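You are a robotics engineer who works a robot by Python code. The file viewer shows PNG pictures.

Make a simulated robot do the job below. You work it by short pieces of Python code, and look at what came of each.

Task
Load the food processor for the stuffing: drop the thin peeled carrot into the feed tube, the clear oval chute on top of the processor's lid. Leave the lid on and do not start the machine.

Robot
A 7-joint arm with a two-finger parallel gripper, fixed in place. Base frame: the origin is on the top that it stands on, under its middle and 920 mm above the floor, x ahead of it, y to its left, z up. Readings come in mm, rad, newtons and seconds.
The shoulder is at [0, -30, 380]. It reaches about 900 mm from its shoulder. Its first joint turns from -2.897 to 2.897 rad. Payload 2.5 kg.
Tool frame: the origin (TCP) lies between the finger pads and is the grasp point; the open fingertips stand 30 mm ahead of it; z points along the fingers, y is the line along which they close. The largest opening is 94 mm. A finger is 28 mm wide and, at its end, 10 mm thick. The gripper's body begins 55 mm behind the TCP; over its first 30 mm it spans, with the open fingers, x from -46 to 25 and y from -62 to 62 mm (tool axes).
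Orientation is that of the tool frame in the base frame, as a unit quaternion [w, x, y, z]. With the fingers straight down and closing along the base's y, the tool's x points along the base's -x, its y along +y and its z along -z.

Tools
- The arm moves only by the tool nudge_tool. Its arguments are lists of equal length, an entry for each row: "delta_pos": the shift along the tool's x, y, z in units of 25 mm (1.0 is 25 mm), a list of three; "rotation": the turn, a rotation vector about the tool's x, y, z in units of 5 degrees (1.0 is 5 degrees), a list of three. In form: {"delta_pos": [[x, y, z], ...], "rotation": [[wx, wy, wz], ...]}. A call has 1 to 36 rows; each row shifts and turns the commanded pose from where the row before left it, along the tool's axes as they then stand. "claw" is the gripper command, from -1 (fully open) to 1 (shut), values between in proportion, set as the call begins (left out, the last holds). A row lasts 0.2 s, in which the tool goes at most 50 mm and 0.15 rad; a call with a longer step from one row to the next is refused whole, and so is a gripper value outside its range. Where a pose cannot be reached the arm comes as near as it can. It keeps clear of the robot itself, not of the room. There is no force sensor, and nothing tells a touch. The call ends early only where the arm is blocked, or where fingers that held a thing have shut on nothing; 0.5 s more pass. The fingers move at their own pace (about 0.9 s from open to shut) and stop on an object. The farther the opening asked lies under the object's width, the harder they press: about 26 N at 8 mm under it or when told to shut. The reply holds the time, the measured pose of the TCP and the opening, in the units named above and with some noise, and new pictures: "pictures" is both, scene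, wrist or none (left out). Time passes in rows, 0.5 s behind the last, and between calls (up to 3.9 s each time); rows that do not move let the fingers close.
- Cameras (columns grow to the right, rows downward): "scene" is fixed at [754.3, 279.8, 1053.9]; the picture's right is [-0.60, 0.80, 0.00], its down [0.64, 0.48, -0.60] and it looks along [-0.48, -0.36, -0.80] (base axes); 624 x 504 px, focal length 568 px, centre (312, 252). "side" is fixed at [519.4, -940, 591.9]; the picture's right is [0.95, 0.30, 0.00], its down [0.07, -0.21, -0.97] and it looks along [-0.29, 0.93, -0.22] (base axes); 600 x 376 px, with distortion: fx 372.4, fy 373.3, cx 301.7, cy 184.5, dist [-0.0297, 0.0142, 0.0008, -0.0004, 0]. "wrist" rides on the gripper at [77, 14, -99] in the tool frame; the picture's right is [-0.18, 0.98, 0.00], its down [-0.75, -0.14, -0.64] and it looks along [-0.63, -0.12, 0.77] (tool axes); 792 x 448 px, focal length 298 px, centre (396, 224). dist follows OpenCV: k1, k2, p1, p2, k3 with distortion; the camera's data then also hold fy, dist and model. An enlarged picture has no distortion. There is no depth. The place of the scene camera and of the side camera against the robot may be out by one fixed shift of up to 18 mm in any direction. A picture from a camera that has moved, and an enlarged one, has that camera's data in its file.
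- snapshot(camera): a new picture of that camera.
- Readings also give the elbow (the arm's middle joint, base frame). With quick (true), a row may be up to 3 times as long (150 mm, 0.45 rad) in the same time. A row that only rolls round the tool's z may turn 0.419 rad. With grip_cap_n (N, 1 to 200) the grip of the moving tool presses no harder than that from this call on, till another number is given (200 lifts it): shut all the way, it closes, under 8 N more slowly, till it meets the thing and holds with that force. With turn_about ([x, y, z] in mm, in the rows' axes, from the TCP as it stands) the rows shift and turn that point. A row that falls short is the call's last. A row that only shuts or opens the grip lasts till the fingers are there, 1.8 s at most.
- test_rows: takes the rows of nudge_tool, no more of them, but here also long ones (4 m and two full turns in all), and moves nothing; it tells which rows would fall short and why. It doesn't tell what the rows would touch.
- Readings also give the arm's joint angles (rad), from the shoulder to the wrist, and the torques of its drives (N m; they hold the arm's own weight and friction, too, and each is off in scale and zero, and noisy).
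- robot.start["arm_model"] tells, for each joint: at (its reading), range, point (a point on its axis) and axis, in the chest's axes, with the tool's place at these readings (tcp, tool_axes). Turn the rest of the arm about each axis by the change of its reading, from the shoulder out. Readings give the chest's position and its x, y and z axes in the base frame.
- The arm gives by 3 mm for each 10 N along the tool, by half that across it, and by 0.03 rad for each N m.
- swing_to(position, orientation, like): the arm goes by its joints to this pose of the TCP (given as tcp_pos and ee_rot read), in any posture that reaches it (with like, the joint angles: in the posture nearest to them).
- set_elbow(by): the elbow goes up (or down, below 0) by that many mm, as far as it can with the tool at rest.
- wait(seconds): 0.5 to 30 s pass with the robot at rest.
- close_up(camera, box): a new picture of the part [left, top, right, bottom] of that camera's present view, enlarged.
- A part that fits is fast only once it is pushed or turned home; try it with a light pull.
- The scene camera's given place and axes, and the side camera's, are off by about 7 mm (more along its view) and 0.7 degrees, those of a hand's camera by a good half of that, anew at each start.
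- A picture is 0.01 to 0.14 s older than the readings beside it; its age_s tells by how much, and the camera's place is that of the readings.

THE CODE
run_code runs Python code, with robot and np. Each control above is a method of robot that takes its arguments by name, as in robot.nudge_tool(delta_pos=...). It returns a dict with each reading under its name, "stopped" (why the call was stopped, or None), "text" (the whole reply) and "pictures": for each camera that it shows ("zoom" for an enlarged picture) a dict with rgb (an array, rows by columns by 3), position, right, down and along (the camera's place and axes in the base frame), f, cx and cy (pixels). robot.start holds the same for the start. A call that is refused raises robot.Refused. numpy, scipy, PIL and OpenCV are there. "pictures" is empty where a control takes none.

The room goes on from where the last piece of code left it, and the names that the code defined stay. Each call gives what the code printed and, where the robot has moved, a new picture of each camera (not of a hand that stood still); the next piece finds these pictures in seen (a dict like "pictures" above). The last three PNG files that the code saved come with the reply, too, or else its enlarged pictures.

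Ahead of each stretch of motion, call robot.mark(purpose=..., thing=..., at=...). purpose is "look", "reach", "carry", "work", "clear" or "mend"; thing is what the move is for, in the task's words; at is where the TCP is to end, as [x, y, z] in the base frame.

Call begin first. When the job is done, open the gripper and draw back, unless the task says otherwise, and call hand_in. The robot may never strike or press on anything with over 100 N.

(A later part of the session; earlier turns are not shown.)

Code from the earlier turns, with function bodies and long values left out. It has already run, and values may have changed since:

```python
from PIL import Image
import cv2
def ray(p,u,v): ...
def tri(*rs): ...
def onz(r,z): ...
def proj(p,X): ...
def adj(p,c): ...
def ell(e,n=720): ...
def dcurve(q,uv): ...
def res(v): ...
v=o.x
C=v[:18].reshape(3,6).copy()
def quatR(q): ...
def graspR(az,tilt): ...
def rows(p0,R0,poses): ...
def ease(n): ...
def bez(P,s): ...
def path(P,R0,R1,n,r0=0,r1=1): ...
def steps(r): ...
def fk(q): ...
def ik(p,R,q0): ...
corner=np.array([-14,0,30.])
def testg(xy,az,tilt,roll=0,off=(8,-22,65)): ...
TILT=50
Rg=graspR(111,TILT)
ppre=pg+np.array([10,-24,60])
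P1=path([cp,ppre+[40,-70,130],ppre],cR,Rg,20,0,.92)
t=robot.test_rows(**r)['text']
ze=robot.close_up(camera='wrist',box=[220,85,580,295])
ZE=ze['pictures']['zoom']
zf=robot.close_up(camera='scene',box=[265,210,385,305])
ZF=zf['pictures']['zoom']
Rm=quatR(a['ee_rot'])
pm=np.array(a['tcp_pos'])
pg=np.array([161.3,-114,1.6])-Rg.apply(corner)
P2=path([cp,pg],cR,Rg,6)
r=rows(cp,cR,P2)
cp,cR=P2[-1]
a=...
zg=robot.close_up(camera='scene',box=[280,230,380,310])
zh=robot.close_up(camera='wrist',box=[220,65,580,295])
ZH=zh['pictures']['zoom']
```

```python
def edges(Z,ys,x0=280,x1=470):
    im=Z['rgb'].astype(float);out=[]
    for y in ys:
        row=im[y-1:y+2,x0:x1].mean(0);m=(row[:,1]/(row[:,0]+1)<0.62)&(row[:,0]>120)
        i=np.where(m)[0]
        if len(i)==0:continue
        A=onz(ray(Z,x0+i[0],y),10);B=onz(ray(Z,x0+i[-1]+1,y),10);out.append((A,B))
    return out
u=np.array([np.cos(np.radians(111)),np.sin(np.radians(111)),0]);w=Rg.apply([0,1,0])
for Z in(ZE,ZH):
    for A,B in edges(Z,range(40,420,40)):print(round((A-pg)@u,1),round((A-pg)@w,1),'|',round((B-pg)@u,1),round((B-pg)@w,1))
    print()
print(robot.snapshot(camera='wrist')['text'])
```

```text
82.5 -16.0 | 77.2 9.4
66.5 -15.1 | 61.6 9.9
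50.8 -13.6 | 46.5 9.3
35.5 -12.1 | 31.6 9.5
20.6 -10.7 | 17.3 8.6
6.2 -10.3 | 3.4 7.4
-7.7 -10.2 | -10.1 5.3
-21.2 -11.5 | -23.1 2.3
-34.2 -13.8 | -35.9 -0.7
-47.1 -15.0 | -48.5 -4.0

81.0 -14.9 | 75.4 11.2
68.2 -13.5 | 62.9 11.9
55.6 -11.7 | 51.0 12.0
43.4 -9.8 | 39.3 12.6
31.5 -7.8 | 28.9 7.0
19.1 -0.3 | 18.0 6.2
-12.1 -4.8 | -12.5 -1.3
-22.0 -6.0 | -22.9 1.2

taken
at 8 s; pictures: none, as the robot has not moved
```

```python
CL=np.array([[178.5,-196,4],[172,-166,6],[167,-138.5,7.4],[160.6,-114,8.7],[152.7,-91.5,10.7],[142.3,-70.8,11.4],[133,-51.2,12.5]])+3*w
CT=Rg.inv().apply(CL-pg)
def dropR(az):return graspR(az+180,TILT-90)
Rd=dropR(5)
tube=np.array([520.2,114,410.4])
off=Rd.apply(CT);print(off)
ph=np.r_[tube[:2]-off[3:].mean(0)[:2],520]
pl=pg+[14,-3,60]
P3=path([pg,pg+[1,0,30],pl],Rg,Rg,4)
P4=path([pl,pl+[65,-25,200],[310,-130,580],ph+[-40,-50,45],ph],Rg,Rd,28,.03,.95)
r=rows(cp,cR,P3+P4);print(steps(r),robot.test_rows(**r)['text'])
q=np.array(a['joint angles'])
for p,R in P4[1::2]:
    q=ik(p,R,q);J=fk(q)[2];print(p,q,(p+R.apply(CT[[0,-1]])).round().ravel())
robot.mark(purpose='carry',thing='thin peeled carrot',at=pl.tolist())
a=robot.nudge_tool(**rows(cp,cR,P3));print(a['text']);cp,cR=P3[-1]
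zg=robot.close_up(camera='scene',box=[265,210,385,305]);ZG=zg['pictures']['zoom']
```

```text
[[ 28.4   -7.88  68.74]
 [ 26.    -3.39  38.4 ]
 [ 24.16   1.65  10.93]
 [ 22.62   4.33 -14.23]
 [ 20.56   4.85 -38.07]
 [ 20.07   2.5  -61.12]
 [ 19.12   0.75 -82.75]]
(np.float64(38.693413371768706), np.float64(0.11813489700195623)) every row is in reach
[ 182.96 -131.04   99.8 ] [ 0.77  0.97 -0.03  2.22  0.45  0.84 -0.06] [ 198. -199.   72.  152.  -54.   81.]
[ 190.64 -133.52  124.06] [ 0.76  0.88 -0.03  2.24  0.44  0.87 -0.05] [ 208. -202.   98.  159.  -58.  103.]
[ 202.84 -136.16  163.31] [ 0.74  0.72 -0.02  2.29  0.41  0.88 -0.06] [ 227. -204.  143.  169.  -64.  135.]
[ 219.28 -137.    215.51] [ 0.71  0.52  0.    2.33  0.38  0.91 -0.07] [ 251. -204.  204.  183.  -70.  177.]
[ 240.17 -133.64  277.52] [ 0.67  0.29  0.04  2.33  0.35  0.97 -0.07] [ 279. -197.  277.  204.  -75.  228.]
[ 266.17 -123.4   345.  ] [ 0.63  0.09  0.08  2.28  0.34  1.04 -0.07] [ 311. -182.  358.  233.  -74.  285.]
[ 298.05 -103.63  412.05] [ 0.57 -0.07  0.14  2.19  0.33  1.08 -0.07] [ 347. -154.  438.  270.  -65.  342.]
[335.96 -72.6  471.15] [ 0.51 -0.15  0.21  2.07  0.31  1.07 -0.04] [ 384. -114.  511.  317.  -45.  393.]
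[377.97 -31.53 514.2 ] [ 0.45 -0.16  0.32  1.97  0.26  0.99  0.01] [423. -63. 565. 369. -13. 432.]
[419.33  13.78 536.6 ] [ 0.39 -0.12  0.43  1.89  0.14  0.86  0.09] [459.  -8. 596. 421.  24. 452.]
[454.59  55.24 540.82] [ 0.34 -0.05  0.52  1.85 -0.04  0.73  0.21] [488.  42. 606. 466.  60. 457.]
[480.22  86.65 534.09] [ 0.27  0.02  0.57  1.84 -0.25  0.62  0.36] [509.  79. 603. 499.  87. 451.]
[495.01 105.13 524.55] [ 0.21  0.08  0.58  1.8  -0.37  0.62  0.49] [523.  97. 593. 514. 106. 442.]
[499.61 110.89 520.  ] [ 0.19  0.11  0.58  1.79 -0.41  0.62  0.53] [528. 103. 589. 519. 112. 437.]
time: 8.8
tcp_pos: [180.2, -130.9, 91.7]
ee_rot: [-0.349, 0.512, 0.748, 0.24]
gripper_width: 23.6
joint angles: [0.777, 0.99, -0.031, 2.218, 0.454, 0.822, -0.07]
joint torques: [1.12, -15.8, 0.94, -0.16, -0.25, 1.02, -0.09]
elbow: [233.4, -257.2, 553.2]
joints allow a turn about the tool's z of: [3.84, -4.538]
chest position: [0.4, 0.1, 380.3]
chest axes: [[1.0, 0.0, 0.0], [0.0, 1.0, 0.0], [0.0, 0.0, 1.0]]
at 9 s; pictures: scene, wrist, side, 043_zoom.png
```

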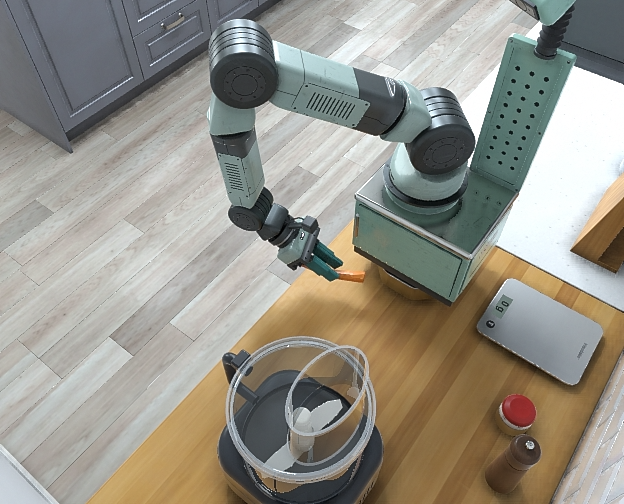

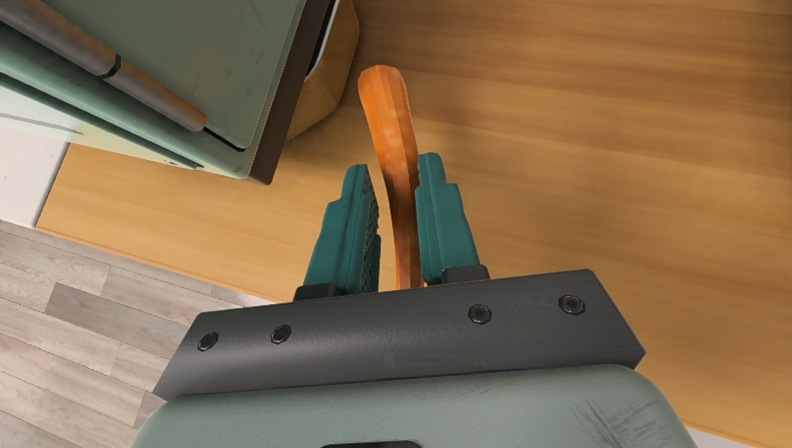

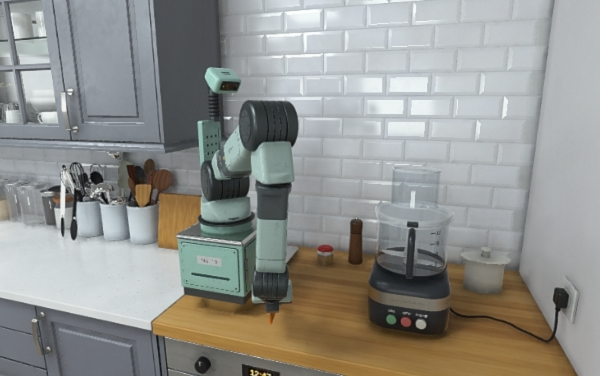

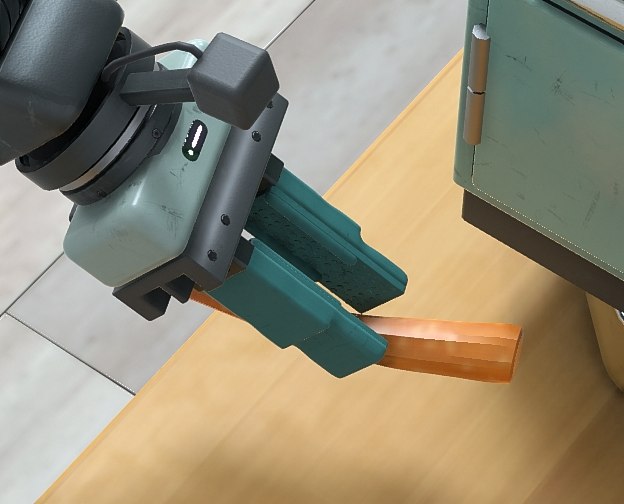

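```python
robot.mark(purpose='carry',thing='thin peeled carrot',at=ph.tolist())
a=robot.nudge_tool(**rows(cp,cR,P4));print(a['text']);cp,cR=P4[-1]
zg=robot.close_up(camera='scene',box=[225,270,405,470]);ZG=zg['pictures']['zoom']
zi=robot.close_up(camera='side',box=[335,95,495,225]);ZI=zi['pictures']['zoom']
Rm=quatR(a['ee_rot']);pm=np.array(a['tcp_pos'])
X=pm+Rm.apply(CT[[0,-1]])
print(X,proj(adj(ZG,C[0]),X),proj(adj(ZI,C[1]),X))
Wp=robot.snapshot(camera='wrist')['pictures']['wrist'];im=Wp['rgb'].copy()
for x,y in proj(adj(Wp,C[2]*0),np.r_[ell(v[21:27],40),X]):cv2.circle(im,(int(round(x)),int(round(y))),2,(255,0,255),-1)
Image.fromarray(ZG['rgb']).save('a.png');Image.fromarray(ZI['rgb']).save('b.png');Image.fromarray(im).save('c.png')
```

```text
time: 15.4
tcp_pos: [499.3, 111.3, 520.3]
ee_rot: [0.341, -0.042, 0.939, 0.016]
gripper_width: 23.6
joint angles: [-0.319, 0.089, 0.019, 1.789, -0.279, 0.602, 0.424]
joint torques: [0.44, -11.4, 0.79, -8.77, -0.32, -0.9, -0.07]
elbow: [64.9, -7.5, 740.8]
joints allow a turn about the tool's z of: [2.618, -3.491]
chest position: [0.4, 0.1, 380.3]
chest axes: [[1.0, 0.0, 0.0], [0.0, 1.0, 0.0], [0.0, 0.0, 1.0]]
[[527.83 103.4  588.98]
 [518.29 112.21 437.52]] [[320.72 103.74]
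 [345.07 269.08]] [[324.81  25.62]
 [303.24 187.88]]
at 15 s; pictures: scene, wrist, side, a.png, b.png, c.png
```

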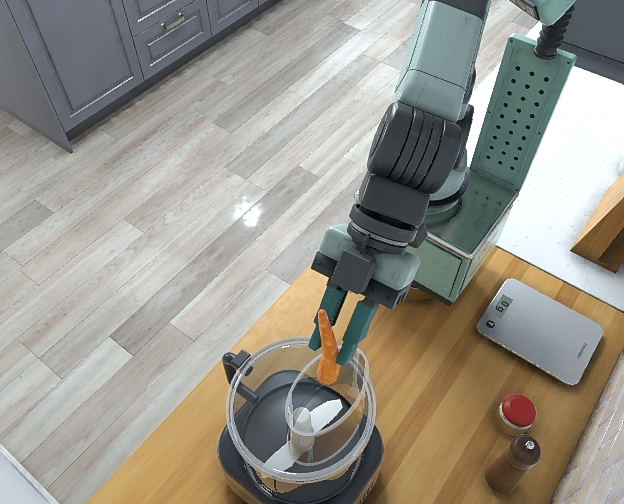

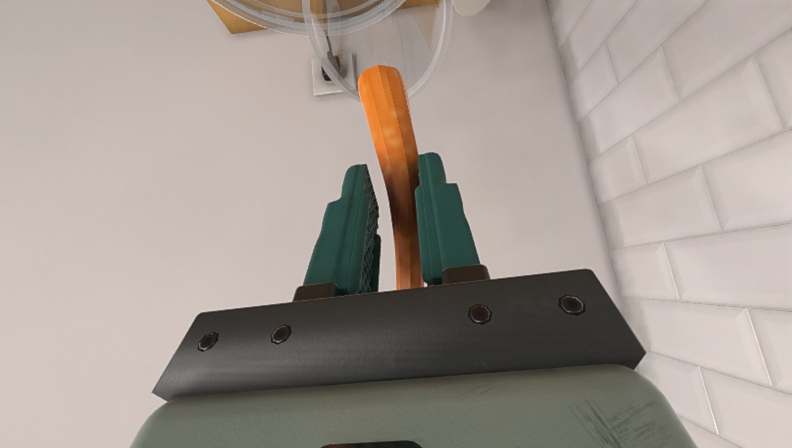

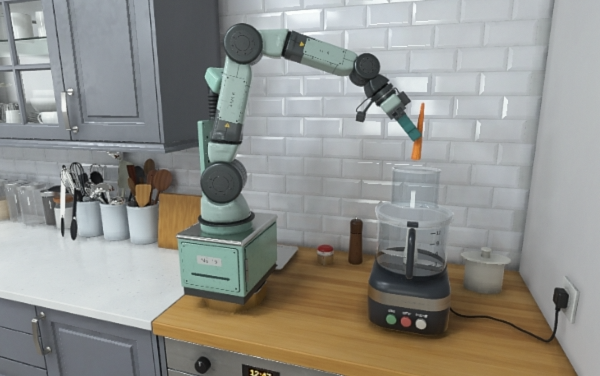

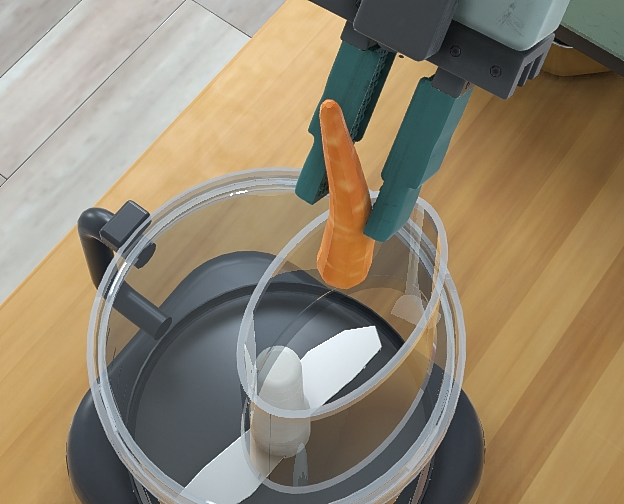

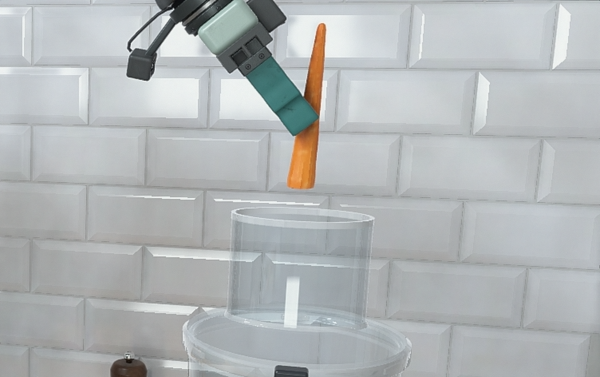

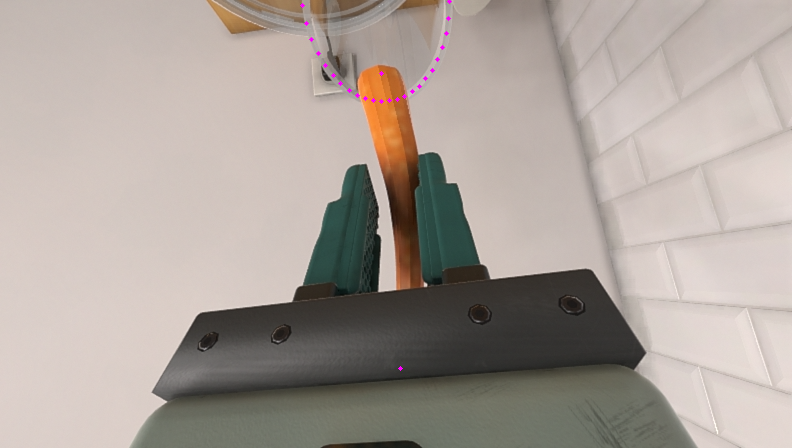

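```python
pd_=np.array([ph[0],ph[1]+4,451.])
P5=path([cp,pd_],cR,cR,6)
robot.mark(purpose='carry',thing='thin peeled carrot',at=pd_.tolist())
a=robot.nudge_tool(**rows(cp,cR,P5));print(a['text']);cp,cR=P5[-1]
robot.close_up(camera='side',box=[335,115,495,245])
if a['stopped'] is None and np.linalg.norm(np.array(a['tcp_pos'])-pd_)<3:
    robot.mark(purpose='clear',thing='thin peeled carrot',at=pd_.tolist())
    a=robot.nudge_tool(delta_pos=[[0,0,0]],rotation=[[0,0,0]],claw=-0.1);print(a['text'])
    robot.close_up(camera='scene',box=[210,300,400,504]);robot.close_up(camera='side',box=[330,125,500,305])
```

```text
time: 16.9
tcp_pos: [498.6, 115.9, 451.1]
ee_rot: [0.341, -0.042, 0.939, 0.016]
gripper_width: 23.6
joint angles: [-0.358, 0.148, -0.012, 1.939, -0.414, 0.407, 0.583]
joint torques: [0.32, -12.21, 0.6, -9.05, -0.28, -0.75, -0.01]
elbow: [86.5, 0.6, 735.7]
joints allow a turn about the tool's z of: [2.967, -3.84]
chest position: [0.4, 0.1, 380.3]
chest axes: [[1.0, 0.0, 0.0], [0.0, 1.0, 0.0], [0.0, 0.0, 1.0]]
time: 17.7
tcp_pos: [498.8, 115.4, 451.3]
ee_rot: [0.341, -0.042, 0.939, 0.016]
gripper_width: 51.5
joint angles: [-0.356, 0.148, -0.01, 1.937, -0.41, 0.407, 0.579]
joint torques: [0.25, -11.93, 0.77, -7.96, -0.33, -0.67, -0.06]
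elbow: [86.5, 0.6, 735.7]
joints allow a turn about the tool's z of: [2.967, -3.84]
chest position: [0.4, 0.1, 380.3]
chest axes: [[1.0, 0.0, 0.0], [0.0, 1.0, 0.0], [0.0, 0.0, 1.0]]
at 18 s; pictures: scene, wrist, side, 051_zoom.png, 053_zoom.png, 054_zoom.png
```

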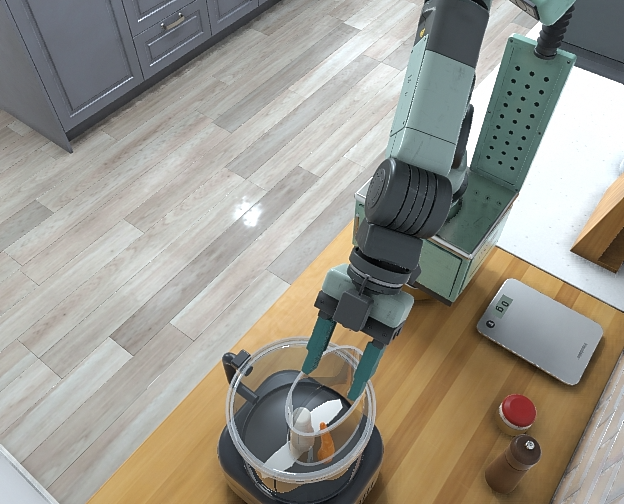

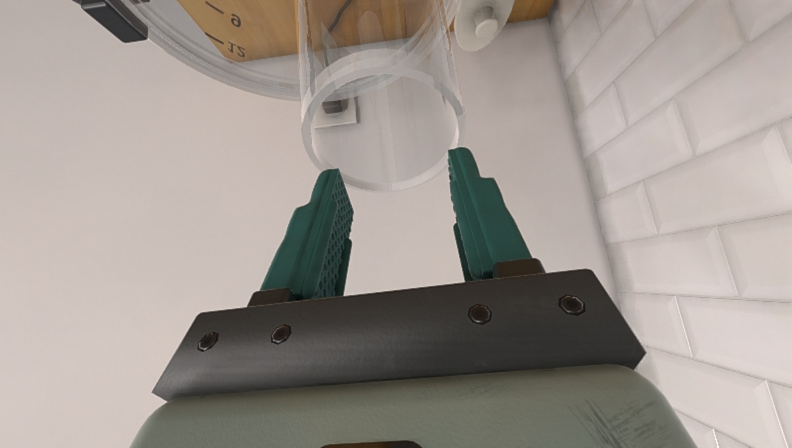

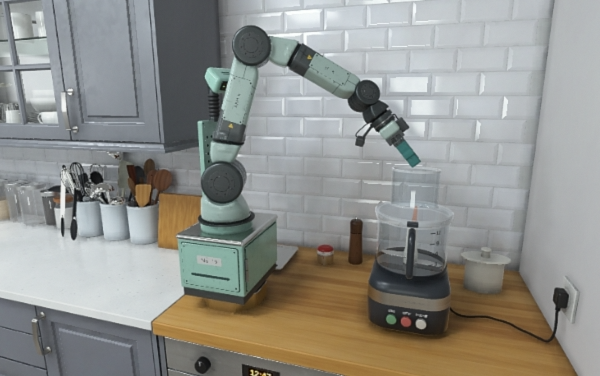

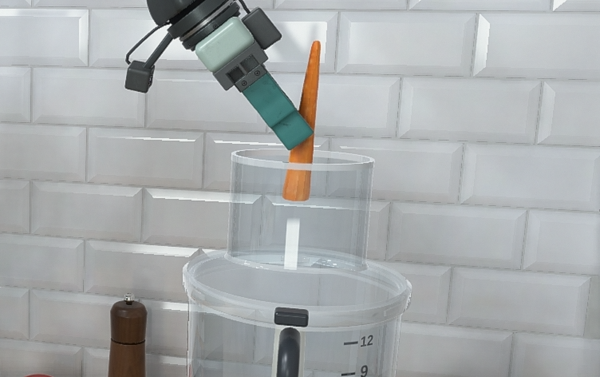

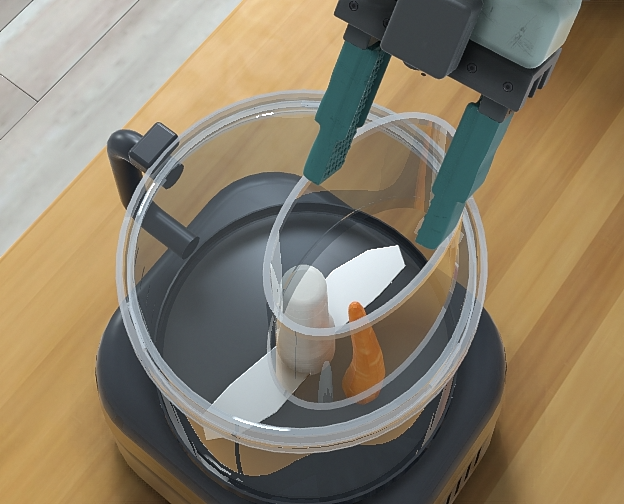

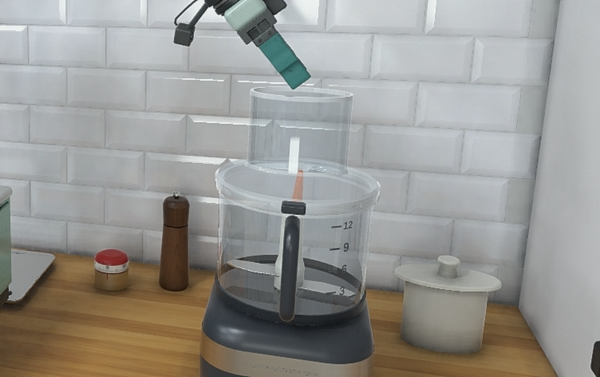

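```python
pe=cp+[-75,-12,115]
P6=path([cp,pe],cR,cR,6)
robot.mark(purpose='clear',thing='feed tube',at=pe.tolist())
a=robot.nudge_tool(**rows(cp,cR,P6),claw=-1);print(a['text']);cp,cR=P6[-1]
robot.close_up(camera='scene',box=[210,320,400,504]);robot.close_up(camera='side',box=[330,150,500,350]);
```

```text
time: 19.3
tcp_pos: [423.1, 102.5, 565.7]
ee_rot: [0.341, -0.042, 0.939, 0.016]
gripper_width: 93.9
joint angles: [-0.464, -0.126, -0.066, 1.88, -0.3, 0.737, 0.463]
joint torques: [0.88, -6.98, 1.46, -9.26, -0.42, -0.71, 0.08]
elbow: [-7.5, -35.5, 749.7]
joints allow a turn about the tool's z of: [0.0, -3.491]
chest position: [0.4, 0.1, 380.3]
chest axes: [[1.0, 0.0, 0.0], [0.0, 1.0, 0.0], [0.0, 0.0, 1.0]]
at 19 s; pictures: scene, wrist, side, 057_zoom.png, 058_zoom.png
```

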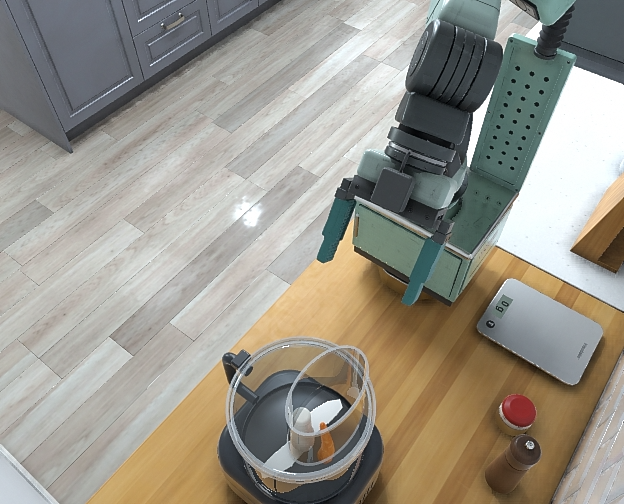

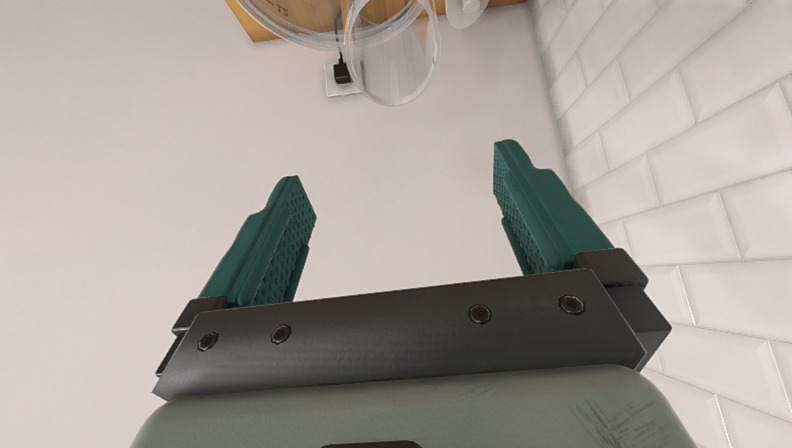

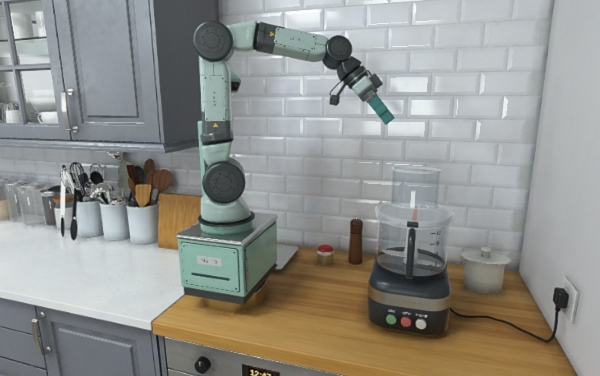

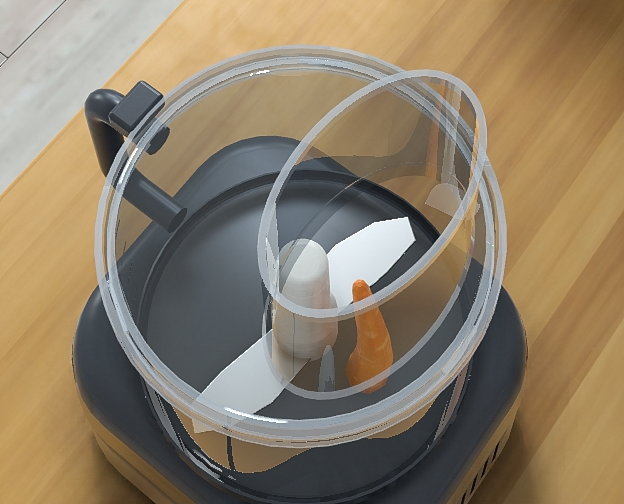

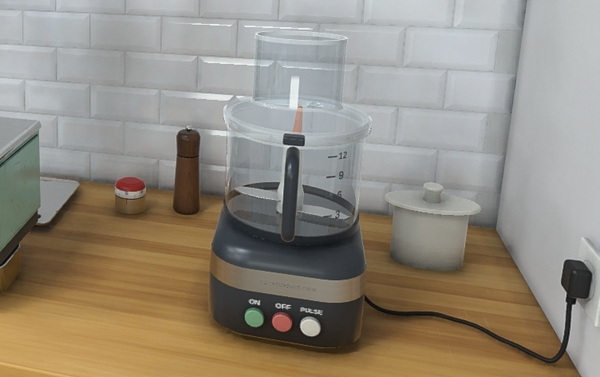

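Request:
hand_in()

```text
Handed in.
```

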